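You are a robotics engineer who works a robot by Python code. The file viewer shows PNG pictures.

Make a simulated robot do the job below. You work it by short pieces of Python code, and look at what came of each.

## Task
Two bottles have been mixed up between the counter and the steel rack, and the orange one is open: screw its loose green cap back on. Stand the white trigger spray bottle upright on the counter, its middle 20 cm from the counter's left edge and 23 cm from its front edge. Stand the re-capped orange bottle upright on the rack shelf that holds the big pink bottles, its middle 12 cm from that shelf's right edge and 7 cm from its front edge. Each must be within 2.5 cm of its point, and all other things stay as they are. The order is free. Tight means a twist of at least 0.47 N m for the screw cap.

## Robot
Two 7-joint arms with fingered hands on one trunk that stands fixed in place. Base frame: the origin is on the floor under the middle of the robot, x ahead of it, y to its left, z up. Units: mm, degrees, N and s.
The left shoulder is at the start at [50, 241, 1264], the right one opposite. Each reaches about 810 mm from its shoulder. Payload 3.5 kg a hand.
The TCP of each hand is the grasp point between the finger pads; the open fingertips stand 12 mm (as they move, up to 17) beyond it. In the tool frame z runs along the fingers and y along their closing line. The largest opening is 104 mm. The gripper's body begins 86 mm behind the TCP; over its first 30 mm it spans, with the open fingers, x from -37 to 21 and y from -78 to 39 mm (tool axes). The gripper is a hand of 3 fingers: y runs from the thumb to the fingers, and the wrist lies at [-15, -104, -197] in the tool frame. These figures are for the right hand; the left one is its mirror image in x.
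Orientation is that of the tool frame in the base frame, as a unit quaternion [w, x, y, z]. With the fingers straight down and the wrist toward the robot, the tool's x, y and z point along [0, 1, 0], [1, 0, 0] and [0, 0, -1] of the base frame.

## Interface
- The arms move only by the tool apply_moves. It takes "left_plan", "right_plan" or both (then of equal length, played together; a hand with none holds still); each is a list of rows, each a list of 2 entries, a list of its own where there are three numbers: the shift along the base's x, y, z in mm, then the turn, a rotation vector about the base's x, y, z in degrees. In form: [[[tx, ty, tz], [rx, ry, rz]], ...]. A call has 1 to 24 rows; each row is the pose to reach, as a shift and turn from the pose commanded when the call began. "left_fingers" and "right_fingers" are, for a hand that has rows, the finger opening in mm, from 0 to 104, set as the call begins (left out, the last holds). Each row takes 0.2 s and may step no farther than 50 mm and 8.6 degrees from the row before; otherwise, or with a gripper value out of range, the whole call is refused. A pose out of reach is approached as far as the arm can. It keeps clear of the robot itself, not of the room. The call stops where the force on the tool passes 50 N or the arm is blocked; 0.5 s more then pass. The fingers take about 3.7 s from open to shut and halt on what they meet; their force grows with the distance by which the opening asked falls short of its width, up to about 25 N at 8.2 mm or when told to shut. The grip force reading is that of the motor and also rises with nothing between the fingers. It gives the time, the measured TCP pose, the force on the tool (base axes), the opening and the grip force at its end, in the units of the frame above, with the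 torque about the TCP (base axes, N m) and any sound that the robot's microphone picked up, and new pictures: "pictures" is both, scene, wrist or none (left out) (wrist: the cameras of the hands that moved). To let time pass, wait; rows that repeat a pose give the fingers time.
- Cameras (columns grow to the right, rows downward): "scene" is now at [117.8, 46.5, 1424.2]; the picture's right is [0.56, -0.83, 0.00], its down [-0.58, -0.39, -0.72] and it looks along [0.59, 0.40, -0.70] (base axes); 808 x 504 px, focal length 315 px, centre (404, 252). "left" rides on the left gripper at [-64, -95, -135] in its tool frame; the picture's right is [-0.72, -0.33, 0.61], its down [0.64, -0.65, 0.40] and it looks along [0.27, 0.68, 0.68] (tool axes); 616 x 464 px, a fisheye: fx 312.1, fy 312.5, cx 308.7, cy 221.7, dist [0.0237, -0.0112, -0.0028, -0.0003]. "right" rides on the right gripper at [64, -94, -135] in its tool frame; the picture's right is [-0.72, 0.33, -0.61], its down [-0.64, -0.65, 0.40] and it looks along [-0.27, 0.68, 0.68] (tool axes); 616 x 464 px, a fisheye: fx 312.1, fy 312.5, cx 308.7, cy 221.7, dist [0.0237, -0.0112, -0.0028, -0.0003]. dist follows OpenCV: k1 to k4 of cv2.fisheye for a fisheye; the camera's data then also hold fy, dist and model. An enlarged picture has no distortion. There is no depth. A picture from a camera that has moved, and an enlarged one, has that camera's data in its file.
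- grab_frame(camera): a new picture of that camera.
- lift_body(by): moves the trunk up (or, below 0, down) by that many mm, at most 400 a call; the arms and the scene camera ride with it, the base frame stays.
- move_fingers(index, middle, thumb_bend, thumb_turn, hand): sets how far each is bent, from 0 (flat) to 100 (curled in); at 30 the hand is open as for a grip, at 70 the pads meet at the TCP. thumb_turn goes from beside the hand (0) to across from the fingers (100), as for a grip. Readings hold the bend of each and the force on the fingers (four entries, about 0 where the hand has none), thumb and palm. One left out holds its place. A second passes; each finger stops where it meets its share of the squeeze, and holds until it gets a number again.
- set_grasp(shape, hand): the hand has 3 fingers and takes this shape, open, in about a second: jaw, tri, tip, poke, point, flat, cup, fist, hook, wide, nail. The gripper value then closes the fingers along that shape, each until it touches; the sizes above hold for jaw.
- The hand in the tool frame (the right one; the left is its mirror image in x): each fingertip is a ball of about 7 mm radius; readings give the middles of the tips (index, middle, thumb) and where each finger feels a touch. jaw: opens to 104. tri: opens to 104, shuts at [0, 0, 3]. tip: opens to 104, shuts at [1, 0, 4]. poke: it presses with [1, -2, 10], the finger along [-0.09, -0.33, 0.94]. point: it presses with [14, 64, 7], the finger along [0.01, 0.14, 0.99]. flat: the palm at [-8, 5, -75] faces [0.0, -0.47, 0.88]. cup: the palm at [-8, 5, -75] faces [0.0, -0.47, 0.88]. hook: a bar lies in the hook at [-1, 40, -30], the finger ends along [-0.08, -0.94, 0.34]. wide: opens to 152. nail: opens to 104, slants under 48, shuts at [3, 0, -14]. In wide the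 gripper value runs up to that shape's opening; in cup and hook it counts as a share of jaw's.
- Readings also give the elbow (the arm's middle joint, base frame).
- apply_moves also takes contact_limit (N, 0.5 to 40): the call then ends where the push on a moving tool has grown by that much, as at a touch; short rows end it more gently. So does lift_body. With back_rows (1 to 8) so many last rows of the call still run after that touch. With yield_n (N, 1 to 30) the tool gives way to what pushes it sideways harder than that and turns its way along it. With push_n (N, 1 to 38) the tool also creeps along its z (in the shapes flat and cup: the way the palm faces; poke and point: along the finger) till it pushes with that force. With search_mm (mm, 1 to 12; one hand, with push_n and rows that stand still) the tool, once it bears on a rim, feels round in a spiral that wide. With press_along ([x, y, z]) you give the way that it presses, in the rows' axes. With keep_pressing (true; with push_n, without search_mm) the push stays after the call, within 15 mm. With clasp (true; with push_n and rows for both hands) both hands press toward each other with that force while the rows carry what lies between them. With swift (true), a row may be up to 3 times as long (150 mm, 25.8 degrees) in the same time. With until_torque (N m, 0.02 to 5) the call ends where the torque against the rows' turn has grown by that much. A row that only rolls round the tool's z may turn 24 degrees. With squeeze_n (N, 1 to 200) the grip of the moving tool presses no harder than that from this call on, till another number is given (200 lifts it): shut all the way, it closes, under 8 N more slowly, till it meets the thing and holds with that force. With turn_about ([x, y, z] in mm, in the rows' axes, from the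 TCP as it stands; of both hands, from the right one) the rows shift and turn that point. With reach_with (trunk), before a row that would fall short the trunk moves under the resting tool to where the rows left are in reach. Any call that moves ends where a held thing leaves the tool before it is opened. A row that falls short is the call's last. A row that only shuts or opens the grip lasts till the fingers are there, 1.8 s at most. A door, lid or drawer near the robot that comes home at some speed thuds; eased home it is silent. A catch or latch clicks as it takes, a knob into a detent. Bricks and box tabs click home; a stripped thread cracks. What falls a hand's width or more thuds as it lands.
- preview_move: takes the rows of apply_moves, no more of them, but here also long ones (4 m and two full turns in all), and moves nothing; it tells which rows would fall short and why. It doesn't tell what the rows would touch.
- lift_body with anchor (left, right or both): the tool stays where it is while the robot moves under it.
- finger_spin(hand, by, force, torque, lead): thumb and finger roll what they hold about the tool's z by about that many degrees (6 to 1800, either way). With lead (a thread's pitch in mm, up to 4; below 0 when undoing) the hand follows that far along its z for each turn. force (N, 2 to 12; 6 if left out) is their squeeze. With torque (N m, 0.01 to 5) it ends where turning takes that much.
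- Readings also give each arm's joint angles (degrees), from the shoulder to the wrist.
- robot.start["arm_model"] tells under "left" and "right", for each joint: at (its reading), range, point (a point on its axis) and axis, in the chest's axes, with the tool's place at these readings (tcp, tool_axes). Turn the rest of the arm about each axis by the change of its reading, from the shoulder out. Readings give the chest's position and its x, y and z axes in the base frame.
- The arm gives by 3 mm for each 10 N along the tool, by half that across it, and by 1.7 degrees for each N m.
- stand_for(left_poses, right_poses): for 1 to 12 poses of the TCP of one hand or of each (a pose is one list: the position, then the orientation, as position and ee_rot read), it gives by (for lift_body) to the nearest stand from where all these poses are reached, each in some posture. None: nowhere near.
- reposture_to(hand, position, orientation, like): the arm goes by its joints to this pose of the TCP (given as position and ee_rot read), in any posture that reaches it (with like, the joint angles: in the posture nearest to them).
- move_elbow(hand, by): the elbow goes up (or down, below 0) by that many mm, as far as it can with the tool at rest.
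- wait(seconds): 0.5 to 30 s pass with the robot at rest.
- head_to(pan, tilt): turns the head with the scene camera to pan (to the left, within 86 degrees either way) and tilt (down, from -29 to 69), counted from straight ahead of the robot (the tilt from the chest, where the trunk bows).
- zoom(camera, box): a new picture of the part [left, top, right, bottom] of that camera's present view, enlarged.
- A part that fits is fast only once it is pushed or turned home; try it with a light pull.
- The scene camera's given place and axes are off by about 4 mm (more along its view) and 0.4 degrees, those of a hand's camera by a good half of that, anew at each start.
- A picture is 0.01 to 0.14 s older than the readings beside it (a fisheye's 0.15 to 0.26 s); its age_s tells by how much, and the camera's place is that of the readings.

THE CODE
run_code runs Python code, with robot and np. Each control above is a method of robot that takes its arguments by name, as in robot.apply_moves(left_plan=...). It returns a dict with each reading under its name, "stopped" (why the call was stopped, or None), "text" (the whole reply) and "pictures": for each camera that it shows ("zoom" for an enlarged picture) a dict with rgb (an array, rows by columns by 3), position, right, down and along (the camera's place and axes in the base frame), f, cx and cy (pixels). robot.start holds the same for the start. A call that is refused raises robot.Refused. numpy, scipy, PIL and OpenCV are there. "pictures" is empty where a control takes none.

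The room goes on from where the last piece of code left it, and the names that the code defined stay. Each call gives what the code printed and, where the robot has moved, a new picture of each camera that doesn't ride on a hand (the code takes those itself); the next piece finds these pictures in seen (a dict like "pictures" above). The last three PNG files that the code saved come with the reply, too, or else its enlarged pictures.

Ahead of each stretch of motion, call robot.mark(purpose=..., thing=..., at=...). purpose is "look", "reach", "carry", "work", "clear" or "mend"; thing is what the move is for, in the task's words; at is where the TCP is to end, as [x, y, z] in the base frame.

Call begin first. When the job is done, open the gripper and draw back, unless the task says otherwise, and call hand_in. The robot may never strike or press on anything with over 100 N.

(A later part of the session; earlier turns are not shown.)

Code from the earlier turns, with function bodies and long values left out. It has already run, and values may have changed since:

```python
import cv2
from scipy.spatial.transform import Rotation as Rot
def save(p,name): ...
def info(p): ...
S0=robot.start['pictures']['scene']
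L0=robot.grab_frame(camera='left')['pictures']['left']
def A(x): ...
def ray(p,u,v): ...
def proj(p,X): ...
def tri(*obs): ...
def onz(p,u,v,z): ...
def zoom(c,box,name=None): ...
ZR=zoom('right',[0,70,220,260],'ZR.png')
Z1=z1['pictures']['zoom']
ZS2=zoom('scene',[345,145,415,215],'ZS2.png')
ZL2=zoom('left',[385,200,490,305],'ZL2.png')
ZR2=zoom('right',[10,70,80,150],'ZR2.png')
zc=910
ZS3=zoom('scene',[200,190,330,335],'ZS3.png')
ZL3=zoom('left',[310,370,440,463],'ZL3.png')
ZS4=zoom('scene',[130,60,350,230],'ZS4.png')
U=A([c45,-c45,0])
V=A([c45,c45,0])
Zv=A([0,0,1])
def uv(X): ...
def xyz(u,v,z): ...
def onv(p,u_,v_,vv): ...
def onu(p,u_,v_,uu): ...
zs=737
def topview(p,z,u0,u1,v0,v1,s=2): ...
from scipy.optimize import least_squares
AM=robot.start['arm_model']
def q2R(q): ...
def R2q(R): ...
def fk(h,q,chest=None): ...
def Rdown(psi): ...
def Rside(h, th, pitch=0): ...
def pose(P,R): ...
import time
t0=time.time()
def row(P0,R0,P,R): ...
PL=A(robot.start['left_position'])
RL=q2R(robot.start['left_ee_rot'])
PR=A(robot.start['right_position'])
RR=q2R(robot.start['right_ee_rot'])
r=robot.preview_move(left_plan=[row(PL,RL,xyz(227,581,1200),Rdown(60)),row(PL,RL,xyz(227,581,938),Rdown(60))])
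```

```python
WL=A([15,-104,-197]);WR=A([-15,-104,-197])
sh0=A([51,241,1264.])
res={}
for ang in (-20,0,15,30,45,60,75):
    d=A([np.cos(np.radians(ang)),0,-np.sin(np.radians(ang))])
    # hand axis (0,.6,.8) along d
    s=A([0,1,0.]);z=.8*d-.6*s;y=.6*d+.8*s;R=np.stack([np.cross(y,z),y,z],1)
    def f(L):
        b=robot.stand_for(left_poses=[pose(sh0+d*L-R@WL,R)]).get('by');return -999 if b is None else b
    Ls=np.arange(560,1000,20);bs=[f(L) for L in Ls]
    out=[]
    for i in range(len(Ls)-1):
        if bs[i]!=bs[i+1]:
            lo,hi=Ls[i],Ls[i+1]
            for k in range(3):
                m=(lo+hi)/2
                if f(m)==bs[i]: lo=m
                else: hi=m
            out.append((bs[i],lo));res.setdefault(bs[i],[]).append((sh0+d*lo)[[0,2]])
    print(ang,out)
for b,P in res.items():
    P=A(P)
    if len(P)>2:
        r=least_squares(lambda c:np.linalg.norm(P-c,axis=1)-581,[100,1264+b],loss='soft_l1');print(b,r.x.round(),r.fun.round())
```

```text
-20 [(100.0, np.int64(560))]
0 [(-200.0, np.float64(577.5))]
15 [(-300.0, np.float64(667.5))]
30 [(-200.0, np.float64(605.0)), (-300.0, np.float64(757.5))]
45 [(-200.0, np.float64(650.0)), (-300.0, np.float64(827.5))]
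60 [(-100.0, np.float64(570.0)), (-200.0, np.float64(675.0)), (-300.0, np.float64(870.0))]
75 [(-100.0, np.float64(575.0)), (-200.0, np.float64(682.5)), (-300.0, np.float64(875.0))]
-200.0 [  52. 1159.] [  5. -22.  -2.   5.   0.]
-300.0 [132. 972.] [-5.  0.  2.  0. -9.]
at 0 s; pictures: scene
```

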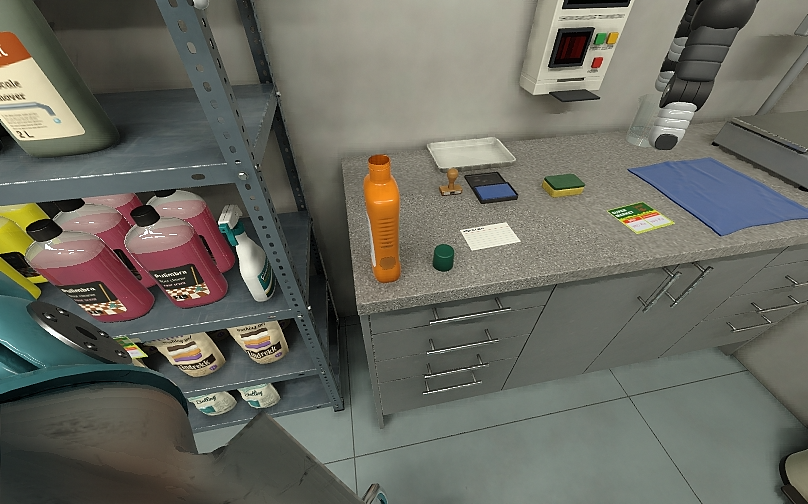

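```python
def chestpose(x,z,pitch): return A([x,0.9,z]),Rot.from_euler('y',pitch,degrees=True).as_matrix()
_M={h:(A(AM[h]['point']),A(AM[h]['axis'])/np.linalg.norm(A(AM[h]['axis']),axis=1)[:,None],A(AM[h]['at']),A(AM[h]['tcp']),Rot.from_matrix(A(AM[h]['tool_axes']).T).as_matrix(),A(AM[h]['range'])) for h in AM}
def rod(a,t):
    K=np.array([[0,-a[2],a[1]],[a[2],0,-a[0]],[-a[1],a[0],0]]);return np.eye(3)+np.sin(t)*K+(1-np.cos(t))*K@K
def fkj(h,q,chest):
    P,Ax,at,tcp,T,rg=_M[h];t,R=chest;pts=[];ax=[]
    for i in range(7):
        pts.append(R@P[i]+t);ax.append(R@Ax[i]);Ri=rod(Ax[i],np.radians(q[i]-at[i]));t=R@(P[i]-Ri@P[i])+t;R=R@Ri
    X=R@tcp+t;pts=A(pts);ax=A(ax)
    return X,R@T,pts,np.vstack([np.cross(ax,X-pts).T,ax.T*300])
def ik(h,P,R,q0,chest,it=60):
    rg=_M[h][5];q=A(q0).copy()
    for k in range(it):
        X,T,pts,J=fkj(h,q,chest)
        e=np.r_[P-X,300*Rot.from_matrix(R@T.T).as_rotvec()];n=np.linalg.norm(e)
        if n<.3:break
        if n>100:e*=100/n
        dq=J.T@np.linalg.solve(J@J.T+100*np.eye(6),e)
        bad=((q<=rg[:,0])&(dq<0))|((q>=rg[:,1])&(dq>0))
        if bad.any():
            J[:,bad]=0;dq=J.T@np.linalg.solve(J@J.T+100*np.eye(6),e)
        q=np.clip(q+np.degrees(dq),rg[:,0],rg[:,1])
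    return q,n,pts
def margin(h,q): rg=_M[h][5];return float(np.minimum(q-rg[:,0],rg[:,1]-q).min())
rng=np.random.default_rng(0)
def sols(h,P,R,chest,n=30):
    rg=_M[h][5];out=[]
    for k in range(n):
        q,e,pts=ik(h,P,R,rng.uniform(rg[:,0],rg[:,1])*.8,chest,50)
        if e<1: out.append((margin(h,q),q,pts))
    return sorted(out,key=lambda s:-s[0])
np.set_printoptions(suppress=True,linewidth=200)
C3=chestpose(120,972,17)
for th in (-20,-30,-40,-50,-60,-75,-90):
    s=sols('right',xyz(100,591,1030),Rside('right',th),C3,20);print('R',th,len(s),*( (round(s[0][0]),s[0][1].round(),s[0][2][3].round()) if s else ()))
for psi in range(120,-181,-30):
    s=sols('left',xyz(100,591,1185),Rdown(psi),C3,20);print('L',psi,len(s),*( (round(s[0][0]),s[0][1].round(),s[0][2][3].round()) if s else ()),
     [robot.stand_for(left_poses=[pose(xyz(100,591,1185),Rdown(psi))],right_poses=[pose(xyz(100,591,1030),Rside('right',t))]).get('by') for t in (-30,-80)])
print([(th,robot.stand_for(right_poses=[pose(xyz(100,591,1030),Rside('right',th))]).get('by')) for th in (-22,-25,-28,-30,-35,-40)])
```

```text
R -20 0
R -30 0
R -40 14 2 [ 99. -21. -75.  86.   2. -59. 160.] [ 409. -106.  938.]
R -50 12 6 [ 135.  -17. -106.   85.    5.  -39. -149.] [ 390. -127. 1093.]
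R -60 13 10 [ 126.  -13. -100.   81.   -4.  -25. -153.] [ 412. -146. 1057.]
R -75 10 10 [ 114.  -13.  -89.   68.  -41.    3. -132.] [ 425. -146. 1001.]
R -90 16 2 [ 110.  -21.  -83.   43.  -12.   34. -169.] [ 409. -104.  985.]
L 120 0 [-200.0, -200.0]
L 90 5 0 [ 142.  -23.   53.   59.   56.  115. -160.] [ 365.  145. 1143.] [-100.0, -300.0]
L 60 7 1 [ 139.  -22.   43.   71. -104. -114.  -10.] [ 373.  146. 1134.] [-200.0, -200.0]
L 30 10 7 [   5.  140.   56.   77.  106. -105.   50.] [ 204.  417. 1204.] [-200.0, -300.0]
L 0 12 13 [  4. 134.  60.  74. 115. -98.  22.] [ 204.  442. 1183.] [-200.0, -200.0]
L -30 9 13 [  2. 134.  56.  64. 133. -97. -10.] [ 214.  442. 1181.] [-200.0, -200.0]
L -60 7 1 [-15. 137.  79.  45. -46. 114. 144.] [ 273.  426. 1166.] [-200.0, -200.0]
L -90 0 [-200.0, -200.0]
L -120 0 [None, None]
L -150 0 [None, None]
L -180 0 [None, None]
[(-22, None), (-25, None), (-28, None), (-30, -200.0), (-35, -300.0), (-40, -300.0)]
at 0 s; pictures: scene
```

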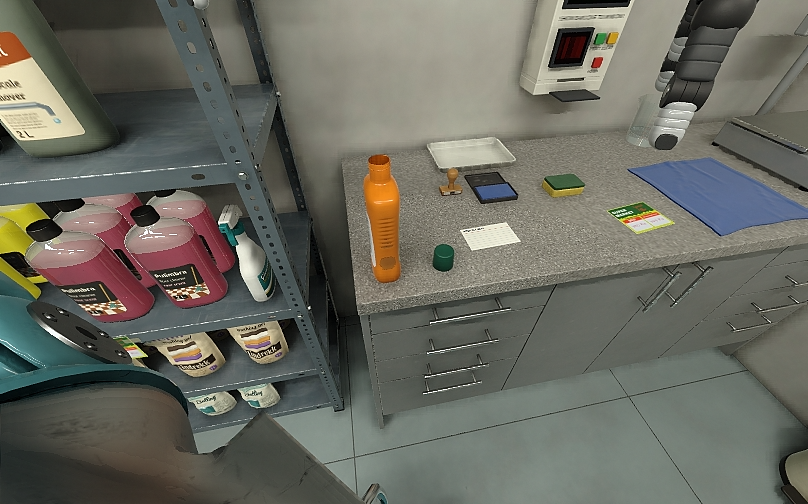

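```python
BS=zoom('scene',[330,148,440,290],'BS.png')
BL=ZL2
BR=zoom('right',[5,78,75,222],'BR.png')
def omask(p):
    hsv=cv2.cvtColor(p['rgb'],cv2.COLOR_RGB2HSV)
    m=((hsv[...,0]<24)&(hsv[...,1]>120)&(hsv[...,2]>50)).astype(np.uint8)
    m=cv2.morphologyEx(m,cv2.MORPH_OPEN,np.ones((3,3)))
    cs,_=cv2.findContours(m,cv2.RETR_EXTERNAL,cv2.CHAIN_APPROX_NONE)
    return max(cs,key=cv2.contourArea)[:,0,:]
ims=[]
for p in (BS,BL,BR):
    c=omask(p);im=p['rgb'].copy();im[c[:,1],c[:,0]]=(0,0,255);ims.append(np.pad(im,((0,616-im.shape[0]),(0,0),(0,0))))
save(np.hstack(ims),'m.png')
```

```text
at 0 s; pictures: BS.png, BR.png
```

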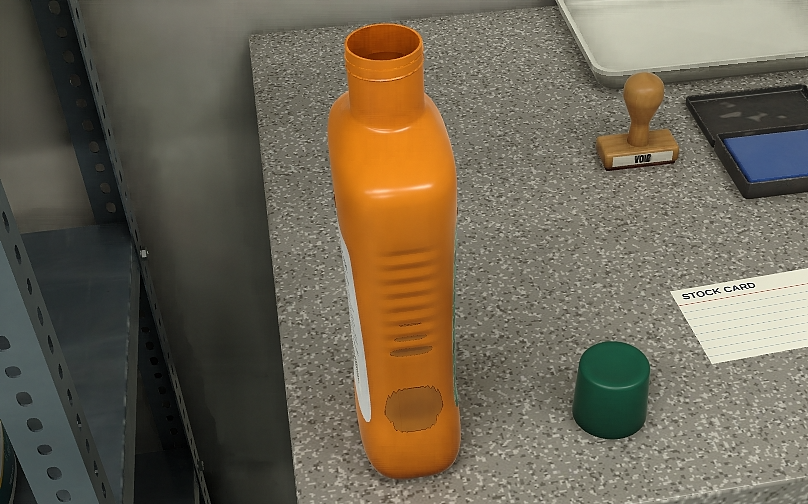

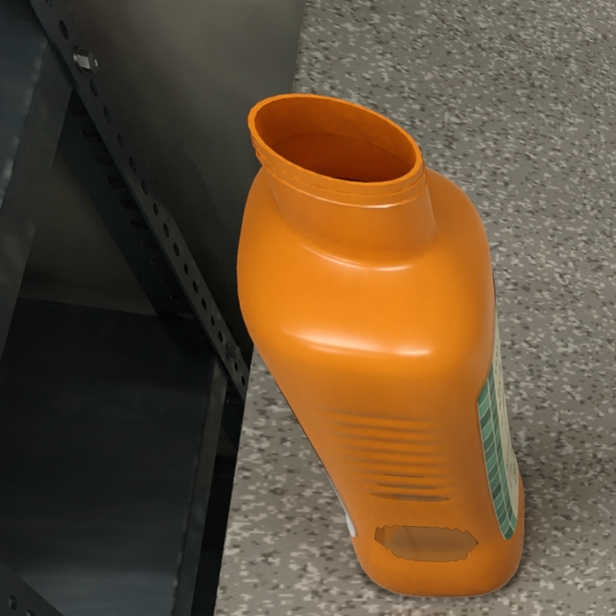

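```python
for n,o in dict(patch=[(BS,414,409),(BR,427,543),(BL,469,430)],rib=[(BS,411,351),(BR,410,497),(BL,443,392)],toprib=[(BS,402,252),(BR,385,418)],lab=[(BS,368,421),(BL,438,507),(BR,352,537)]).items():
    X,e=tri(*o);print(n,uv(X),e)
def circ(P):
    P=A(P)[:,:2];r=least_squares(lambda c:np.linalg.norm(P-c[:2],axis=1)-c[2],[*P.mean(0),20]);return r.x.round(1),round(float(np.abs(r.fun).max()),1)
rimS=[(320,107),(400,70),(478,108),(400,146),(340,83),(455,80),(345,135),(458,134)]
rimL=[(66,212),(138,143),(196,195),(122,266),(88,165),(182,160),(176,243),(80,250)]
rimR=[(223,238),(270,213),(350,226),(416,288),(375,313),(290,301),(240,271)]
for z in (1168,1173,1178):
    print(z,[circ([uv(onz(p,*q,z)) for q in Q]) for p,Q in ((ZS2,rimS),(ZL2,rimL),(ZR2,rimR))])
CS=zoom('scene',[420,235,466,280],'CS.png');CL=zoom('left',[445,198,490,243],'CL.png');CR=zoom('right',[87,173,133,219],'CR.png')
print('neck base',uv(onv(ZS2,405,280,591-16.5)),'thread',uv(onv(ZS2,402,186,591-17)))
print('left base edge',[uv(onz(BL,*q,916)) for q in [(290,506),(350,520),(440,532)]], 'label top',[uv(onz(BL,*q,1075)) for q in [(150,391),(250,404),(335,413)]])
```

```text
patch [100.6 550.1 968.8] [0.8, 2.6, 1.9]
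rib [ 100.6  548.3 1015.6] [0.7, 2.2, 1.8]
toprib [  99.8  540.9 1087.4] [2.7, 2.7]
lab [ 75.  559.8 954.1] [0.8, 2.5, 2.9]
1168 [(array([100.9, 600.3,  18.3]), 0.7), (array([103.5, 594.3,  18. ]), 0.1), (array([ 99.9, 594.2,  18.2]), 0.2)]
1173 [(array([100. , 590.8,  17.9]), 0.6), (array([101.6, 591.9,  17.8]), 0.1), (array([100.9, 589.2,  18. ]), 0.2)]
1178 [(array([ 99. , 581.4,  17.6]), 0.7), (array([ 99.6, 589.6,  17.5]), 0.1), (array([101.9, 584.2,  17.6]), 0.2)]
neck base [  97.1  574.5 1138. ] thread [  97.7  574.  1162.6]
left base edge [array([ 74.8, 623.1, 916. ]), array([ 73.4, 600.6, 916. ]), array([ 74.7, 569.5, 916. ])] label top [array([  75.2,  619. , 1075. ]), array([  75.1,  587.6, 1075. ]), array([  75.7,  563.1, 1075. ])]
at 0 s; pictures: CS.png, CL.png, CR.png
```

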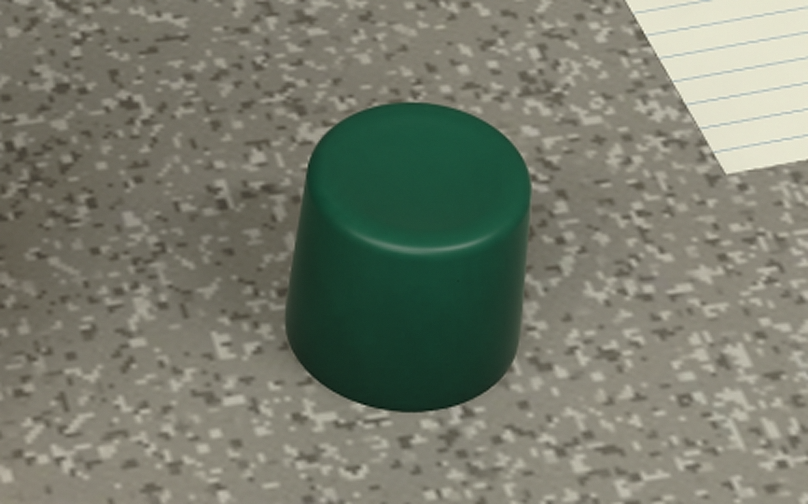

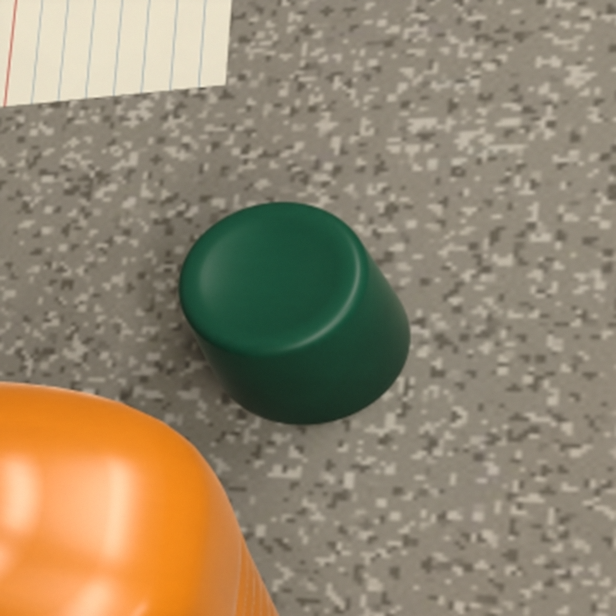

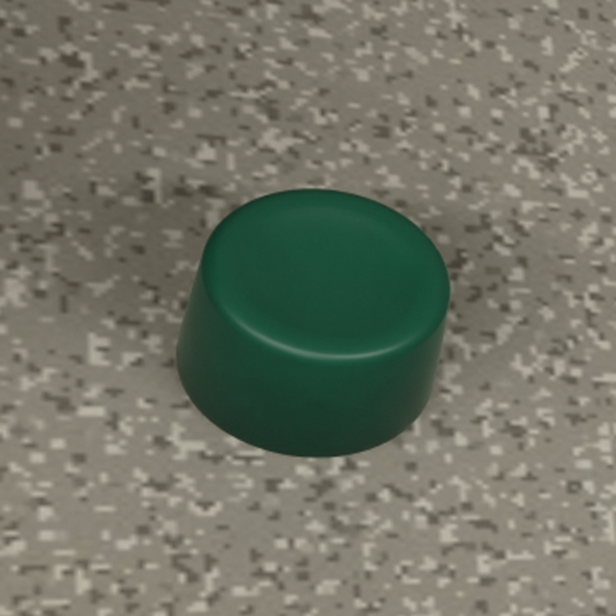

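```python
for z in (906,910):
  print(z,'bottom',[circ([uv(onz(p,*q,z)) for q in Q]) for p,Q in ((CS,[(286,325),(310,375),(360,404),(412,412),(470,400),(505,372),(519,340)]),(CL,[(240,400),(270,418),(310,423),(360,410),(395,378),(410,335)]),(CR,[(177,355),(200,412),(260,449),(320,457),(380,446),(425,412)]))])
for z in (946,950,954):
  print(z,'top',[circ([uv(onz(p,*q,z)) for q in Q]) for p,Q in ((CS,[(308,172),(340,122),(412,102),(490,125),(531,185)]),(CL,[(179,290),(205,233),(280,202),(340,220),(190,328)]),(CR,[(202,265),(240,208),(315,189),(400,215),(450,290)]))])
# simple clearance model in (u,v,z)
BOX=dict(counter=((29,2000),(506,1130),(0,910)),orange=((73,128),(543,639),(910,1138)),neck=((82,119),(573,609),(1138,1173)),
 post=((-153,-110),(647,690),(0,2000)),shelf=((-1100,-112),(651,1070),(700,738)),upshelf=((-1100,-112),(649,1070),(1122,1161)),pink=((-700,-326),(708,930),(738,1060)),green=((-700,-300),(680,900),(1160,1480)),top=((-1100,-112),(649,1070),(1540,1590)))
def dbox(P,b):
    P=np.atleast_2d(P);Q=np.stack([P@U,P@V,P[:,2]],1);b=A(b)
    return np.linalg.norm(np.maximum(np.maximum(b[:,0]-Q,Q-b[:,1]),0),axis=1)
def spheres(h,X,T,pts):
    m=1 if h=='right' else -1;S=[]
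    for t in np.linspace(0,1,7): S.append(('upper',pts[1]*(1-t)+pts[3]*t,58));S.append(('fore',pts[3]*(1-t)+pts[5]*t,55))
    for t in np.linspace(0,1,4): S.append(('wrist',pts[5]*(1-t)+(X+T@A([-12*m,-45,-120]))*t,48-10*t))
    S.append(('cam',X+T@A([64*m,-95,-135]),30))
    return S
def clear(h,q,chest,skip=()):
    X,T,pts,_=fkj(h,q,chest);S=spheres(h,X,T,pts);P=A([s[1] for s in S]);r=A([s[2] for s in S]);best=(999,)
    for n,b in BOX.items():
        if n in skip: continue
        d=dbox(P,b)-r;i=d.argmin()
        if d[i]<best[0]:best=(round(float(d[i])),S[i][0],n)
    return best
C0=chestpose(31.4,1266,4.84);C2=chestpose(72,1076,11)
for psi in (45,75,100):
    s=[x for x in sols('left',xyz(228,581,932),Rdown(psi),C0,40) if x[1][1]<90]
    print('cap',psi)
    for x in sorted(s,key=lambda x:x[1][2])[::3]: print('  ',round(x[0]),x[1].round(),x[2][3].round(),clear('left',x[1],C0))
for psi in range(120,-121,-30):
    s=[x for x in sols('left',xyz(100,591,1175),Rdown(psi),C2,40) if x[1][1]<90 and x[1][4]>-20]
    print('neck',psi)
    for x in s[:3]: print('  ',round(x[0]),x[1].round(),x[2][3].round(),clear('left',x[1],C2))
```

```text
906 bottom [(array([229.6, 585. ,  23.5]), 0.2), (array([231.2, 582.4,  22.7]), 0.3), (array([228.1, 578.5,  23.8]), 0.2)]
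910 bottom [(array([228.2, 581.4,  23.4]), 0.2), (array([229.5, 581.4,  22.5]), 0.3), (array([227.7, 576.5,  23.7]), 0.2)]
946 top [(array([230.2, 586.8,  21.7]), 0.2), (array([231.2, 583. ,  21.7]), 0.2), (array([228. , 578.9,  21.6]), 0.2)]
950 top [(array([228.7, 582.9,  21.4]), 0.2), (array([229.4, 581.9,  21.6]), 0.3), (array([227.5, 576.7,  21.4]), 0.2)]
954 top [(array([227.1, 578.9,  21.3]), 0.2), (array([227.6, 580.8,  21.5]), 0.3), (array([227. , 574.5,  21.3]), 0.2)]
cap 45
   29 [  96.   31. -118.   87.   55.  -74.  115.] [ 324.  374. 1257.] (15, 'fore', 'orange')
   35 [  88.   33. -106.   87.   48.  -80.  110.] [ 316.  385. 1227.] (10, 'fore', 'orange')
   3 [  56.   29.  -57.   87. -161.   97.  -95.] [ 276.  367. 1104.] (19, 'fore', 'orange')
   15 [  46.   21.  -39.   87.    4. -100.   73.] [ 259.  334. 1064.] (31, 'fore', 'orange')
   17 [ 39.   9. -21.  87. -13. -98.  57.] [ 242.  279. 1032.] (41, 'fore', 'orange')
   6 [  37.    2.  -12.   87.  158.   96. -130.] [ 235.  245. 1023.] (47, 'fore', 'orange')
   5 [ 36. -18.  10.  87. -43. -84.  32.] [ 227.  155. 1033.] (50, 'wrist', 'orange')
   3 [ 37. -20.  13.  87. -46. -82.  30.] [ 227.  143. 1038.] (50, 'wrist', 'orange')
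cap 75
   0 [ 108.    9. -147.   71.  -86.   68.  -46.] [ 350.  272. 1307.] (58, 'fore', 'orange')
   25 [  91.   22. -111.   71. -116.   90.  -50.] [ 340.  329. 1235.] (24, 'fore', 'orange')
   21 [  87.   23. -103.   71.   58.  -94.  128.] [ 336.  334. 1216.] (19, 'fore', 'orange')
   13 [  77.   24.  -86.   71.   44. -102.  122.] [ 325.  337. 1177.] (14, 'fore', 'orange')
   6 [  65.   21.  -65.   71. -155.  109.  -68.] [ 310.  325. 1131.] (22, 'fore', 'orange')
   10 [  45.   -6.   -9.   71.  143.  105. -106.] [ 266.  205. 1054.] (73, 'fore', 'orange')
   10 [ 45. -13.   2.  71. -49. -99.  68.] [ 261.  172. 1057.] (74, 'wrist', 'orange')
   2 [  46.  -21.   14.   71.  119.   92. -117.] [ 258.  138. 1068.] (74, 'wrist', 'orange')
   1 [ 46. -22.  15.  71. -62. -92.  63.] [ 258.  135. 1069.] (74, 'wrist', 'orange')
   0 [ 46. -23.  16.  71. -63. -91.  62.] [ 257.  132. 1071.] (74, 'wrist', 'orange')
cap 100
   22 [  94.   10. -125.   50.  -92.   91.  -39.] [ 352.  269. 1244.] (45, 'fore', 'orange')
   11 [  82.   14.  -94.   50. -120.  104.  -43.] [ 343.  285. 1196.] (29, 'fore', 'orange')
   6 [  77.   14.  -81.   50. -132.  109.  -46.] [ 338.  285. 1176.] (27, 'fore', 'orange')
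   5 [  56.  -10.   -2.   50.  -43. -110.   97.] [ 300.  186. 1100.] (78, 'fore', 'orange')
   6 [ 57. -17.  14.  50. 120. 104. -88.] [ 297.  158. 1107.] (90, 'fore', 'orange')
   5 [  57.  -18.   16.   50.  -62. -104.   92.] [ 296.  155. 1109.] (91, 'fore', 'orange')
   3 [  58.  -20.   21.   50.  -66. -102.   91.] [ 296.  147. 1112.] (92, 'wrist', 'orange')
   1 [ 58. -22.  25.  50. 110. 100. -90.] [ 296.  141. 1116.] (92, 'wrist', 'orange')
neck 120
neck 90
   0 [ 170.  -23.  146.   78.   -4.   79. -113.] [ 217.  139. 1328.] (86, 'wrist', 'neck')
   0 [ 170.  -23.  147.   78.   -4.   79. -112.] [ 217.  140. 1329.] (86, 'wrist', 'neck')
   0 [ 165.   29. -135.   79.  107. -115.  111.] [ 231.  368. 1310.] (86, 'wrist', 'neck')
neck 60
   4 [ 162.   43. -119.   91.   94. -111.   90.] [ 218.  428. 1275.] (87, 'wrist', 'neck')
   0 [107. -23.  31.  91.  89. 114. 170.] [ 372.  140. 1127.] (87, 'wrist', 'neck')
   0 [107. -23.  31.  91.  89. 114. 170.] [ 371.  139. 1127.] (87, 'wrist', 'neck')
neck 30
   8 [ 162.   53. -113.   97.   93. -100.   64.] [ 198.  466. 1245.] (86, 'wrist', 'neck')
   1 [ 169.   51. -122.   97.   97.  -95.   63.] [ 184.  460. 1261.] (86, 'wrist', 'neck')
   1 [ 140.   55.  -81.   97.   81. -114.   63.] [ 243.  471. 1199.] (84, 'upper', 'post')
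neck 0
   12 [ 136.   60.  -76.   95.   90. -103.   34.] [ 228.  490. 1178.] (76, 'fore', 'post')
   1 [ 119.   56.  -51.   95.   80. -114.   33.] [ 265.  478. 1148.] (64, 'upper', 'post')
   1 [ 119.   56.  -50.   95.   80. -114.   33.] [ 265.  478. 1147.] (63, 'upper', 'post')
neck -30
   20 [139.  62. -82.  85. 107. -95.   1.] [ 221.  494. 1178.] (47, 'fore', 'post')
   18 [135.  61. -76.  85. 105. -97.   2.] [ 228.  493. 1172.] (47, 'fore', 'post')
   9 [ 120.   58.  -53.   85.   96. -106.    3.] [ 257.  484. 1146.] (44, 'fore', 'post')
neck -60
   10 [ 160.   54. -123.   69.  141.  -90.  -41.] [ 207.  470. 1235.] (28, 'fore', 'post')
   3 [ 119.   53.  -52.   70.  108. -112.  -27.] [ 277.  467. 1153.] (26, 'fore', 'post')
   2 [168.   3. 140.  69.  49.  96.  84.] [ 228.  276. 1340.] (59, 'fore', 'post')
neck -90
   8 [ 156.   40. -138.   49.  -17.  107.  101.] [ 250.  419. 1260.] (45, 'fore', 'post')
   1 [ 156.   40. -138.   49.  163. -107.  -79.] [ 250.  420. 1259.] (45, 'fore', 'post')
   0 [ 139.   46.  -94.   49.  136. -115.  -65.] [ 275.  438. 1212.] (36, 'fore', 'post')
neck -120
at 0 s; pictures: none, as the robot has not moved
```

```python
def spheres(h,X,T,pts,op=104):
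    m=1 if h=='right' else -1;S=[]
    for t in np.linspace(0,1,7): S.append(('upper',pts[1]*(1-t)+pts[3]*t,58));S.append(('fore',pts[3]*(1-t)+pts[5]*t,55))
    for t in np.linspace(0,1,4): S.append(('wrist',pts[5]*(1-t)+(X+T@A([-12*m,-45,-120]))*t,48-10*t))
    S.append(('cam',X+T@A([64*m,-95,-135]),30))
    if op:
        o=op/2+7
        for p,r in (((0,o,4),14),((0,o,-25),15),((0,o*.5+15,-60),18),((0,15,-90),24),((0,-o,2),9),((0,-o,-30),11),((0,-o*.5-28,-65),16),((0,-55,-95),22)): S.append(('finger',X+T@A(p),r))
    return S
qL0=A(AM['left']['at'])
for psi,z,seed in ((80,1240,[130,20,-125,70,90,-95,120]),(80,1240,[90,0,-20,70,0,-110,100]),(45,1260,[130,30,-115,80,80,-90,100]),(45,1260,[150,20,-140,80,110,-70,80])):
    q1,e,pts=ik('left',xyz(228,581,z),Rdown(psi),seed,C0);print(psi,z,q1.round(),round(e,1),pts[3].round())
    for t in np.linspace(0,1,11):
        q=qL0*(1-t)+q1*t;X,T,pts,_=fkj('left',q,C0);print('   ',round(t,1),X.round(),T[:,2].round(2),clear('left',q,C0))
```

```text
80 1240 [ 131.   15. -123.   63.   97. -104.  112.] 0.1 [ 302.  297. 1425.]
    0.0 [ 371.  390. 1394.] [ 0.  0. -1.] (106, 'wrist', 'post')
    0.1 [ 366.  453. 1354.] [ 0.   -0.3  -0.95] (28, 'finger', 'post')
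    0.2 [ 376.  480. 1297.] [-0.   -0.56 -0.83] (-17, 'finger', 'post')
    0.3 [ 402.  471. 1238.] [-0.05 -0.73 -0.68] (-38, 'wrist', 'post')
    0.4 [ 437.  430. 1190.] [-0.13 -0.83 -0.55] (-55, 'fore', 'post')
    0.5 [ 470.  370. 1158.] [-0.23 -0.85 -0.48] (-29, 'fore', 'post')
    0.6 [ 496.  307. 1140.] [-0.32 -0.81 -0.5 ] (-17, 'finger', 'orange')
    0.7 [ 514.  257. 1134.] [-0.37 -0.71 -0.61] (19, 'finger', 'orange')
    0.8 [ 531.  230. 1143.] [-0.35 -0.54 -0.77] (52, 'finger', 'orange')
    0.9 [ 552.  230. 1174.] [-0.22 -0.3  -0.93] (62, 'finger', 'orange')
    1.0 [ 572.  250. 1240.] [ 0.  0. -1.] (86, 'finger', 'neck')
80 1240 [ 127.   17. -115.   63.   90. -109.  113.] 0.0 [ 309.  306. 1410.]
    0.0 [ 371.  390. 1394.] [ 0.  0. -1.] (106, 'wrist', 'post')
    0.1 [ 365.  454. 1357.] [ 0.   -0.28 -0.96] (28, 'finger', 'post')
    0.2 [ 374.  485. 1301.] [ 0.   -0.53 -0.85] (-21, 'finger', 'post')
    0.3 [ 398.  480. 1243.] [-0.03 -0.71 -0.71] (-36, 'wrist', 'post')
    0.4 [ 432.  445. 1193.] [-0.1  -0.8  -0.59] (-55, 'fore', 'post')
    0.5 [ 466.  391. 1160.] [-0.2  -0.83 -0.52] (-42, 'fore', 'post')
    0.6 [ 494.  331. 1141.] [-0.28 -0.79 -0.54] (-15, 'finger', 'orange')
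    0.7 [ 516.  280. 1137.] [-0.33 -0.7  -0.63] (1, 'finger', 'orange')
    0.8 [ 534.  249. 1147.] [-0.32 -0.53 -0.78] (40, 'finger', 'orange')
    0.9 [ 554.  240. 1178.] [-0.21 -0.3  -0.93] (57, 'finger', 'orange')
    1.0 [ 572.  250. 1240.] [ 0.  0. -1.] (86, 'finger', 'neck')
45 1260 [ 133.   29. -113.   80.   85.  -93.   88.] 0.0 [ 276.  366. 1425.]
    0.0 [ 371.  390. 1394.] [ 0.  0. -1.] (106, 'wrist', 'post')
    0.1 [ 366.  449. 1362.] [ 0.02 -0.22 -0.97] (39, 'finger', 'post')
    0.2 [ 373.  478. 1316.] [ 0.03 -0.42 -0.91] (-9, 'finger', 'post')
    0.3 [ 396.  477. 1267.] [ 0.01 -0.58 -0.82] (-18, 'wrist', 'post')
    0.4 [ 429.  448. 1227.] [-0.04 -0.67 -0.74] (-41, 'fore', 'post')
    0.5 [ 464.  401. 1200.] [-0.12 -0.71 -0.7 ] (-33, 'fore', 'post')
    0.6 [ 495.  345. 1187.] [-0.2  -0.68 -0.71] (2, 'finger', 'orange')
    0.7 [ 519.  294. 1186.] [-0.24 -0.59 -0.77] (38, 'finger', 'orange')
    0.8 [ 538.  258. 1194.] [-0.23 -0.44 -0.87] (74, 'finger', 'orange')
    0.9 [ 555.  242. 1216.] [-0.15 -0.24 -0.96] (99, 'finger', 'neck')
    1.0 [ 572.  250. 1260.] [ 0. -0. -1.] (126, 'finger', 'neck')
45 1260 [ 149.   18. -144.   80.  109.  -73.   86.] 0.0 [ 241.  316. 1488.]
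    0.0 [ 371.  390. 1394.] [ 0.  0. -1.] (106, 'wrist', 'post')
    0.1 [ 369.  445. 1355.] [ 0.03 -0.29 -0.96] (38, 'finger', 'post')
    0.2 [ 385.  461. 1302.] [ 0.03 -0.53 -0.85] (2, 'wrist', 'post')
    0.3 [ 417.  438. 1253.] [-0.02 -0.7  -0.71] (-24, 'fore', 'post')
    0.4 [ 454.  383. 1217.] [-0.12 -0.79 -0.6 ] (-50, 'fore', 'post')
    0.5 [ 485.  311. 1196.] [-0.24 -0.8  -0.55] (4, 'fore', 'post')
    0.6 [ 504.  240. 1184.] [-0.34 -0.74 -0.58] (45, 'fore', 'post')
    0.7 [ 515.  190. 1177.] [-0.38 -0.62 -0.68] (77, 'fore', 'post')
    0.8 [ 529.  173. 1176.] [-0.34 -0.46 -0.82] (103, 'upper', 'post')
    0.9 [ 550.  195. 1197.] [-0.21 -0.25 -0.95] (126, 'finger', 'orange')
    1.0 [ 572.  250. 1260.] [ 0. -0. -1.] (126, 'finger', 'neck')
at 0 s; pictures: none, as the robot has not moved
```

```python
def jpath(h,qa,qb,ch,n=15,skip=()):
    Xs=[];cl=[]
    for t in np.linspace(0,1,n):
        q=qa*(1-t)+qb*t;Xs.append(fkj(h,q,ch)[0]);cl.append(clear(h,q,ch,skip))
    Xs=A(Xs);d=Xs[-1]-Xs[0];s=np.clip((Xs-Xs[0])@d/(d@d),0,1)
    dev=np.linalg.norm(Xs-Xs[0]-s[:,None]*d,axis=1).max()
    return min(cl),round(dev),round(min(Xs[0,2],Xs[-1,2])-Xs[:,2].min()),round(np.linalg.norm(np.diff(Xs,axis=0),axis=1).sum())
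out=[]
for x in (300,360,420,480):
  for y in (120,200,280):
    for z in (1200,1280):
      for psi in (20,60):
        for seed in ([130,30,-115,110,80,-80,90],[90,40,-70,120,50,-90,80]):
            q1,e,pts=ik('left',A([x,y,z]),Rdown(psi),seed,C0)
            if e<1:
                r=jpath('left',qL0,q1,C0,11);out.append((r[0][0],x,y,z,psi,q1.round(),r))
out.sort(key=lambda o:-o[0])
for o in out[:60:2]:print(o)
for mid in ([330,330,1200],[300,300,1230],[370,300,1250],[330,250,1150]):
    r=robot.preview_move(left_plan=[row(PL,RL,mid,Rdown(10)),row(PL,RL,[450,200,1200],Rdown(50)),row(PL,RL,xyz(227,581,1100),Rdown(80)),row(PL,RL,xyz(227,581,938),Rdown(80))]);print(mid,r['text'][:200])
```

```text
(73, 300, 280, 1280, 20, array([ 133.,   67.,  -70.,  139.,  104., -115.,   89.]), ((73, 'finger', 'post'), 78, 6, 258))
(66, 300, 120, 1200, 20, array([ 123.,   28.,  -77.,  142.,   98., -112.,  131.]), ((66, 'finger', 'post'), 88, 0, 424))
(65, 300, 120, 1200, 20, array([146.,  29., -98., 142., 103., -90., 127.]), ((65, 'finger', 'post'), 67, 0, 470))
(63, 300, 280, 1280, 20, array([ 163.,   68., -104.,  139.,  106., -103.,   86.]), ((63, 'finger', 'post'), 81, 2, 280))
(62, 300, 200, 1200, 60, array([ 135.,   36.,  -94.,  139.,  113., -114.,  157.]), ((62, 'finger', 'post'), 70, 2, 389))
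(58, 300, 200, 1280, 60, array([ 152.,   36.,  -98.,  128.,  120., -115.,  142.]), ((58, 'finger', 'post'), 73, 7, 354))
(56, 300, 280, 1280, 60, array([ 162.,   51., -110.,  133.,  114., -115.,  128.]), ((56, 'finger', 'post'), 75, 15, 321))
(54, 360, 200, 1280, 20, array([ 125.,   47.,  -72.,  129.,   94., -115.,   98.]), ((54, 'finger', 'post'), 102, 19, 350))
(51, 360, 120, 1200, 20, array([ 142.,   31., -104.,  133.,   94.,  -89.,  117.]), ((51, 'finger', 'post'), 90, 0, 465))
(49, 360, 120, 1280, 20, array([ 127.,   30.,  -75.,  123.,   95., -115.,  109.]), ((49, 'finger', 'post'), 102, 15, 423))
(45, 300, 120, 1200, 60, array([ 144.,   17., -101.,  128.,  119., -102.,  159.]), ((45, 'fore', 'post'), 67, 0, 495))
(45, 360, 280, 1280, 20, array([ 157.,   63., -108.,  130.,   98.,  -98.,   81.]), ((45, 'finger', 'post'), 97, 12, 303))
(44, 360, 200, 1200, 60, array([ 143.,   33., -111.,  129.,  105., -104.,  143.]), ((44, 'finger', 'post'), 86, 6, 424))
(41, 360, 200, 1200, 60, array([ 132.,   36.,  -99.,  129.,  102., -114.,  145.]), ((41, 'finger', 'orange'), 95, 7, 392))
(40, 300, 120, 1280, 60, array([ 147.,   20.,  -92.,  118.,  123., -115.,  151.]), ((40, 'fore', 'post'), 71, 0, 414))
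(38, 360, 200, 1280, 60, array([ 146.,   34., -101.,  119.,  110., -115.,  134.]), ((38, 'fore', 'post'), 94, 17, 373))
(37, 360, 200, 1200, 20, array([ 109.,   49.,  -70.,  140.,   84., -115.,  105.]), ((37, 'finger', 'orange'), 110, 5, 382))
(36, 360, 280, 1200, 20, array([ 151.,   68., -115.,  142.,   86.,  -92.,   89.]), ((36, 'finger', 'neck'), 99, 0, 334))
(33, 360, 280, 1200, 60, array([ 135.,   53., -103.,  134.,   94., -115.,  132.]), ((33, 'finger', 'orange'), 93, 12, 343))
(32, 420, 200, 1280, 20, array([ 117.,   44.,  -70.,  119.,   83., -115.,   88.]), ((32, 'finger', 'post'), 124, 36, 403))
(29, 420, 120, 1200, 20, array([ 138.,   30., -108.,  123.,   89.,  -87.,  108.]), ((29, 'finger', 'neck'), 109, 0, 477))
(27, 360, 120, 1200, 60, array([ 140.,   18., -106.,  119.,  110., -104.,  150.]), ((27, 'fore', 'post'), 89, 0, 486))
(25, 360, 120, 1200, 60, array([ 130.,   19.,  -96.,  119.,  106., -114.,  153.]), ((25, 'fore', 'post'), 99, 1, 455))
(24, 420, 280, 1280, 20, array([ 151.,   58., -111.,  120.,   92.,  -92.,   76.]), ((24, 'finger', 'post'), 110, 24, 343))
(19, 420, 280, 1280, 60, array([ 150.,   43., -115.,  112.,   98., -109.,  114.]), ((19, 'finger', 'post'), 113, 43, 387))
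(18, 360, 120, 1280, 60, array([ 143.,   19.,  -97.,  109.,  113., -115.,  141.]), ((18, 'fore', 'post'), 92, 8, 430))
(13, 420, 200, 1280, 60, array([ 140.,   31., -103.,  107.,  100., -115.,  125.]), ((13, 'fore', 'post'), 114, 37, 415))
(12, 480, 200, 1280, 20, array([ 143.,   39., -109.,  106.,   91.,  -88.,   82.]), ((12, 'fore', 'post'), 122, 31, 435))
(9, 480, 200, 1280, 20, array([ 110.,   38.,  -66.,  106.,   71., -115.,   77.]), ((9, 'finger', 'post'), 149, 53, 468))
(6, 420, 200, 1200, 60, array([ 127.,   34.,  -99.,  117.,   92., -114.,  135.]), ((6, 'finger', 'orange'), 117, 16, 424))
[330, 330, 1200] left hand would fall short: row 3, 4 (row 3: joint 1, 2 at its end (1 is at the shoulder); short by 93.0 mm and 17.0 degrees; another posture of the arm reaches the last pose; with reach_with the robo
[300, 300, 1230] left hand would fall short: row 1, 3, 4 (row 1: joint 4 at its end (1 is at the shoulder); short by 11.0 mm and 1.0 degrees; another posture of the arm reaches the last pose; with reach_with the robot
[370, 300, 1250] left hand would fall short: row 3, 4 (row 3: joint 1, 2 at its end (1 is at the shoulder); short by 93.0 mm and 17.0 degrees; another posture of the arm reaches the last pose; with reach_with the robo
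[330, 250, 1150] left hand would fall short: row 1, 2, 3, 4 (row 1: joint 4 at its end (1 is at the shoulder); short by 68.0 mm and 3.0 degrees; another posture of the arm reaches the last pose; with reach_with the ro
at 0 s; pictures: scene
```

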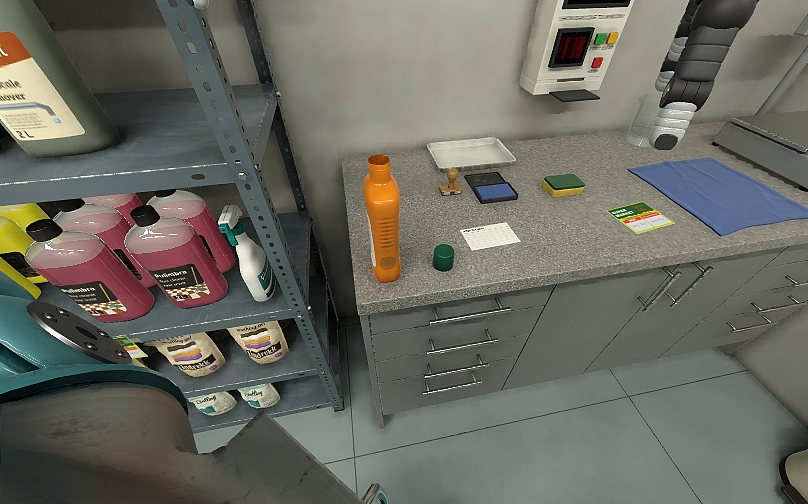

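```python
out=[]
for Pa in ([370,250,1393],[370,200,1393],[350,250,1330],[400,200,1350],[360,180,1330]):
  for pa in (0,25):
    qa,e,pts=ik('left',A(Pa),Rdown(pa),qL0,C0)
    if e>1: continue
    for Pb in ([400,180,1300],[450,200,1300],[400,180,1250],[450,180,1250],[500,200,1260],[572,249,1260]):
        for pb in (25,45):
            qb,e,pts=ik('left',A(Pb),Rdown(pb),[145,30,-120,115,95,-80,100],C0)
            if e<1:
                r=jpath('left',qa,qb,C0,11);out.append((r[0][0],Pa,pa,qa.round().astype(int).tolist(),Pb,pb,qb.round().astype(int).tolist(),r))
out.sort(key=lambda o:-o[0])
for o in out[:75:3]:print(o)
for PW,th in (([450,-60,1250],-60),([470,-20,1250],-65),([450,-100,1250],-45)):
    r=robot.preview_move(right_plan=[row(PR,RR,PW,Rside('right',th))]);print(r['text'][:300])
    q,e,pts=ik('right',A(PW),Rside('right',th),A(AM['right']['at']),C0);print(q.round(),e,pts[[3,5]].round())
```

```text
(103, [350, 250, 1330], 0, [14, 133, 33, 123, 121, -69, 50], [400, 180, 1300], 25, [159, 37, -114, 117, 104, -89, 94], ((103, 'fore', 'post'), 89, 14, 329))
(97, [360, 180, 1330], 0, [7, 145, 40, 121, 125, -63, 58], [400, 180, 1300], 25, [159, 37, -114, 117, 104, -89, 94], ((97, 'fore', 'post'), 169, 12, 426))
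(91, [350, 250, 1330], 0, [14, 133, 33, 123, 121, -69, 50], [400, 180, 1250], 45, [155, 29, -119, 119, 105, -92, 118], ((91, 'finger', 'neck'), 83, 15, 370))
(83, [360, 180, 1330], 0, [7, 145, 40, 121, 125, -63, 58], [400, 180, 1300], 45, [159, 29, -117, 112, 109, -97, 111], ((83, 'fore', 'post'), 167, 20, 446))
(77, [350, 250, 1330], 0, [14, 133, 33, 123, 121, -69, 50], [450, 200, 1300], 25, [154, 37, -117, 109, 100, -87, 86], ((77, 'fore', 'post'), 105, 25, 364))
(75, [370, 200, 1393], 0, [7, 146, 41, 107, 130, -72, 46], [400, 180, 1250], 25, [155, 38, -117, 125, 99, -85, 101], ((75, 'finger', 'post'), 187, 2, 509))
(74, [360, 180, 1330], 25, [-4, 147, 55, 118, 117, -83, 89], [400, 180, 1300], 25, [159, 37, -114, 117, 104, -89, 94], ((74, 'finger', 'post'), 200, 11, 492))
(72, [360, 180, 1330], 0, [7, 145, 40, 121, 125, -63, 58], [450, 200, 1300], 25, [154, 37, -117, 109, 100, -87, 86], ((72, 'fore', 'post'), 182, 20, 465))
(70, [350, 250, 1330], 0, [14, 133, 33, 123, 121, -69, 50], [450, 200, 1300], 45, [155, 29, -120, 103, 104, -95, 103], ((70, 'fore', 'post'), 103, 37, 391))
(67, [370, 250, 1393], 0, [10, 139, 37, 107, 127, -74, 41], [400, 180, 1300], 25, [159, 37, -114, 117, 104, -89, 94], ((67, 'fore', 'post'), 146, 10, 440))
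(66, [360, 180, 1330], 0, [7, 145, 40, 121, 125, -63, 58], [450, 180, 1250], 45, [150, 27, -121, 109, 101, -90, 112], ((66, 'fore', 'post'), 175, 21, 502))
(58, [350, 250, 1330], 0, [14, 133, 33, 123, 121, -69, 50], [500, 200, 1260], 25, [147, 34, -120, 104, 94, -81, 86], ((58, 'finger', 'neck'), 117, 24, 415))
(56, [350, 250, 1330], 25, [14, 145, 32, 123, 121, -73, 74], [450, 180, 1250], 25, [150, 35, -119, 115, 96, -82, 95], ((56, 'finger', 'neck'), 131, 12, 438))
(53, [370, 250, 1393], 0, [10, 139, 37, 107, 127, -74, 41], [400, 180, 1300], 45, [159, 29, -117, 112, 109, -97, 111], ((53, 'fore', 'post'), 144, 17, 458))
(51, [370, 200, 1393], 0, [7, 146, 41, 107, 130, -72, 46], [450, 180, 1250], 25, [150, 35, -119, 115, 96, -82, 95], ((51, 'fore', 'post'), 201, 8, 548))
(49, [370, 250, 1393], 0, [10, 139, 37, 107, 127, -74, 41], [450, 180, 1250], 25, [150, 35, -119, 115, 96, -82, 95], ((49, 'fore', 'post'), 159, 10, 492))
(46, [370, 200, 1393], 25, [-3, 147, 56, 105, 119, -91, 77], [400, 180, 1250], 25, [155, 38, -117, 125, 99, -85, 101], ((46, 'finger', 'post'), 217, 0, 572))
(46, [400, 200, 1350], 0, [2, 146, 39, 111, 125, -64, 50], [450, 200, 1300], 25, [154, 37, -117, 109, 100, -87, 86], ((46, 'fore', 'post'), 203, 24, 517))
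(44, [370, 250, 1393], 25, [9, 147, 38, 107, 123, -82, 66], [400, 180, 1300], 25, [159, 37, -114, 117, 104, -89, 94], ((44, 'finger', 'post'), 174, 9, 499))
(43, [350, 250, 1330], 0, [14, 133, 33, 123, 121, -69, 50], [500, 200, 1260], 45, [147, 26, -123, 98, 98, -89, 102], ((43, 'finger', 'neck'), 117, 38, 444))
(42, [400, 200, 1350], 25, [-7, 147, 53, 109, 114, -84, 81], [400, 180, 1300], 25, [159, 37, -114, 117, 104, -89, 94], ((42, 'finger', 'post'), 218, 11, 546))
(41, [400, 200, 1350], 25, [-7, 147, 53, 109, 114, -84, 81], [400, 180, 1250], 45, [155, 29, -119, 119, 105, -92, 118], ((41, 'finger', 'post'), 214, 12, 575))
(37, [350, 250, 1330], 25, [14, 145, 32, 123, 121, -73, 74], [500, 200, 1260], 25, [147, 34, -120, 104, 94, -81, 86], ((37, 'finger', 'neck'), 147, 24, 476))
(35, [370, 200, 1393], 0, [7, 146, 41, 107, 130, -72, 46], [450, 180, 1250], 45, [150, 27, -121, 109, 101, -90, 112], ((35, 'fore', 'post'), 199, 17, 568))
(30, [370, 200, 1393], 0, [7, 146, 41, 107, 130, -72, 46], [450, 200, 1300], 45, [155, 29, -120, 103, 104, -95, 103], ((30, 'fore', 'post'), 206, 28, 552))
every row is in reach
right fingertips at the last pose, as now bent (base frame): [[505.0, -43.0, 1255.0], [505.0, -42.0, 1238.0], [392.0, -74.0, 1249.0]]
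[  54.   53.  -45.  117.  -65.   25. -129.] 0.000675704287995548 [[ 214. -469. 1151.]
 [ 400. -277. 1235.]]
every row is in reach
right fingertips at the last pose, as now bent (base frame): [[523.0, 2.0, 1255.0], [523.0, 3.0, 1238.0], [413.0, -39.0, 1249.0]]
[  57.   41.  -44.  108.  -67.   33. -131.] 0.0008572437592048903 [[ 253. -423. 1132.]
 [ 439. -241. 1235.]]
every row is in reach
right fingertips at the last pose, as now bent (base frame): [[507.0, -98.0, 1255.0], [508.0, -97.0, 1238.0], [390.0, -99.0, 1249.0]]
[  55.   67.  -51.  129. -117.   11.  -73.] 0.08787323012107709 [[ 168. -509. 1191.]
 [ 345. -297. 1235.]]
at 0 s; pictures: scene
```

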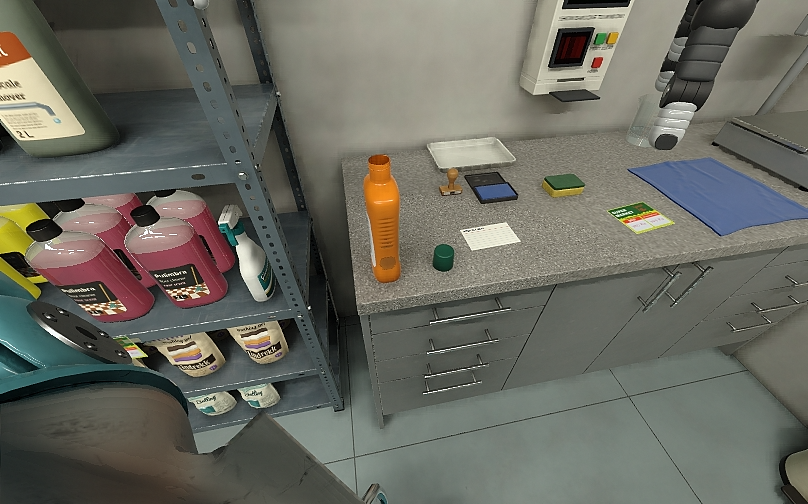

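```python
print('right panel',uv(onz(S0,730,355,0)),uv(onz(S0,807,440,0)))
from scipy.interpolate import PchipInterpolator, CubicSpline
from scipy.spatial.transform import Slerp
last=dict(robot.start)
cmd={'left':(PL.copy(),RL.copy()),'right':(PR.copy(),RR.copy())}
def meas(h): return A(last[h+'_position']),q2R(last[h+'_ee_rot'])
def chest(): return A(last['chest position']),Rot.from_matrix(A(last['chest axes']).T).as_matrix()
def jq(h): return A(last[h+'_joint angles'])
def upd(r,sync=(),show=('left','right')):
    last.update(r)
    for h in sync: cmd[h]=meas(h)
    known=('left_','right_','time_s','trunk travel','chest','head pan','text','pictures')
    print('t',r.get('time_s'),{k:v for k,v in r.items() if not k.startswith(known)},'chest',r.get('chest position'))
    for h in show:
        P,R=meas(h);print(h,P,'uv',uv(P),'err',(P-cmd[h][0]).round(1),np.degrees(Rot.from_matrix(R@cmd[h][1].T).as_rotvec()).round(1),'q',jq(h).round(),'elbow',last[h+'_elbow'])
        print('    ',{k[len(h)+1:]:v for k,v in r.items() if k.startswith(h+'_') and k[len(h)+1:] not in('position','ee_rot','joint angles','elbow')})
    return r
def dense(P0,R0,wps,rnd=40):
    Ps=[A(P0)]+[A(w[0]) for w in wps];Rs=[R0]+[w[1] for w in wps]
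    s=[0]
    for i in range(1,len(Ps)): s.append(s[-1]+max(1e-3,np.linalg.norm(Ps[i]-Ps[i-1]),np.degrees(Rot.from_matrix(Rs[i]@Rs[i-1].T).magnitude())*50/8.6))
    t=np.linspace(0,s[-1],400);P=np.stack([np.interp(t,s,A(Ps)[:,k]) for k in range(3)],1)
    Q=Slerp(s,Rot.from_matrix(Rs))(t).as_quat()
    for i in range(1,400):
        if Q[i]@Q[i-1]<0:Q[i]*=-1
    k=int(min(rnd,s[1],s[-1]-s[-2])/s[-1]*399)
    if len(wps)>1 and k>0:
        def sm(X):
            Y=np.vstack([2*X[0]-X[k:0:-1],X,2*X[-1]-X[-2:-k-2:-1]]);return np.stack([np.convolve(Y[:,j],np.ones(2*k+1)/(2*k+1),'valid') for j in range(X.shape[1])],1)
        P=sm(P);Q=sm(Q)
    return P,Q,s[-1]
def mkrows(paths,step=40,n=None,rnd=40):
    D={h:dense(*cmd[h],w,rnd) for h,w in paths.items()}
    L=max(d[2] for d in D.values())
    if n is None: n=max(1,int(np.ceil(L/step))+(2 if L>1.5*step else 0))
    w=np.ones(n)
    if n>=4: w[0]=.4;w[1]=.8;w[-1]=.3;w[-2]=.65
    f=np.cumsum(w)/w.sum();out={};poses={}
    for h,(P,Q,_) in D.items():
        g=np.linspace(0,1,400);Pi=np.stack([np.interp(f,g,P[:,k]) for k in range(3)],1);Qi=np.stack([np.interp(f,g,Q[:,k]) for k in range(4)],1)
        poses[h]=[(p,Rot.from_quat(q).as_matrix()) for p,q in zip(Pi,Qi)]
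        out[h+'_plan']=[row(*cmd[h],*p) for p in poses[h]]
    return out,poses
def check(left=None,right=None,step=40,n=None,rnd=40,skip=(),every=2):
    paths={h:w for h,w in(('left',left),('right',right)) if w}
    rows,poses=mkrows(paths,step,n,rnd);N=len(next(iter(rows.values())))
    print('rows',N,robot.preview_move(**{k:(v if N<=24 else v[(N-1)%2::2]) for k,v in rows.items()})['text'])
    for h in poses:
        q=jq(h)
        for i,(P,R) in enumerate(poses[h]):
            q,e,pts=ik(h,P,R,q,chest())
            if i%every==0 or i==N-1:print(' ',h,i,uv(P).round(),q.round(),round(e),clear(h,q,chest(),skip))
def go(left=None,right=None,step=40,n=None,rnd=40,**kw):
    paths={h:w for h,w in(('left',left),('right',right)) if w}
    rows,poses=mkrows(paths,step,n,rnd)
    r=robot.apply_moves(**rows,**kw)
    for h in poses: cmd[h]=poses[h][-1]
    return upd(r,sync=list(paths) if r['stopped'] else (),show=list(paths))
Lw=[(A([350,255,1335]),Rdown(0))];Rw=[(A([470,-80,1240]),Rside('right',-65))]
check(Lw,Rw,every=4)
```

```text
right panel [1746.1  554.7    0. ] [1713.6  187.4    0. ]
rows 16 every row is in reach
left fingertips at the last pose, as now bent (base frame): [[408.0, 249.0, 1333.0], [409.0, 266.0, 1332.0], [291.0, 255.0, 1334.0]]
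right fingertips at the last pose, as now bent (base frame): [[523.0, -58.0, 1245.0], [523.0, -57.0, 1228.0], [413.0, -99.0, 1239.0]]
  left 0 [ -11.  534. 1392.] [ 16. 123.  28.  99. 119. -84.  23.] 0 (111, 'wrist', 'post')
  left 4 [  10.  504. 1376.] [ 17. 124.  29. 107. 119. -80.  30.] 0 (146, 'wrist', 'post')
  left 8 [  33.  474. 1360.] [ 16. 127.  30. 114. 120. -77.  38.] 0 (177, 'finger', 'neck')
  left 12 [  56.  443. 1343.] [ 15. 130.  32. 120. 121. -72.  45.] 0 (174, 'finger', 'neck')
  left 15 [  67.  428. 1335.] [ 14. 132.  33. 122. 121. -70.  48.] 0 (175, 'finger', 'neck')
  right 0 [ 278.  304. 1345.] [126.  10. -70.  92. -94. 106. -98.] 0 (328, 'finger', 'orange')
  right 4 [ 309.  296. 1316.] [110.  28. -62. 108. -95.  89. -94.] 0 (327, 'finger', 'orange')
  right 8 [ 341.  288. 1286.] [  88.   44.  -53.  115.  -92.   64. -100.] 0 (333, 'finger', 'orange')
  right 12 [ 373.  280. 1255.] [  62.   50.  -43.  112.  -72.   42. -124.] 0 (345, 'finger', 'orange')
  right 15 [ 389.  276. 1240.] [  49.   46.  -34.  106.  -58.   41. -141.] 0 (353, 'finger', 'orange')
at 0 s; pictures: scene
```

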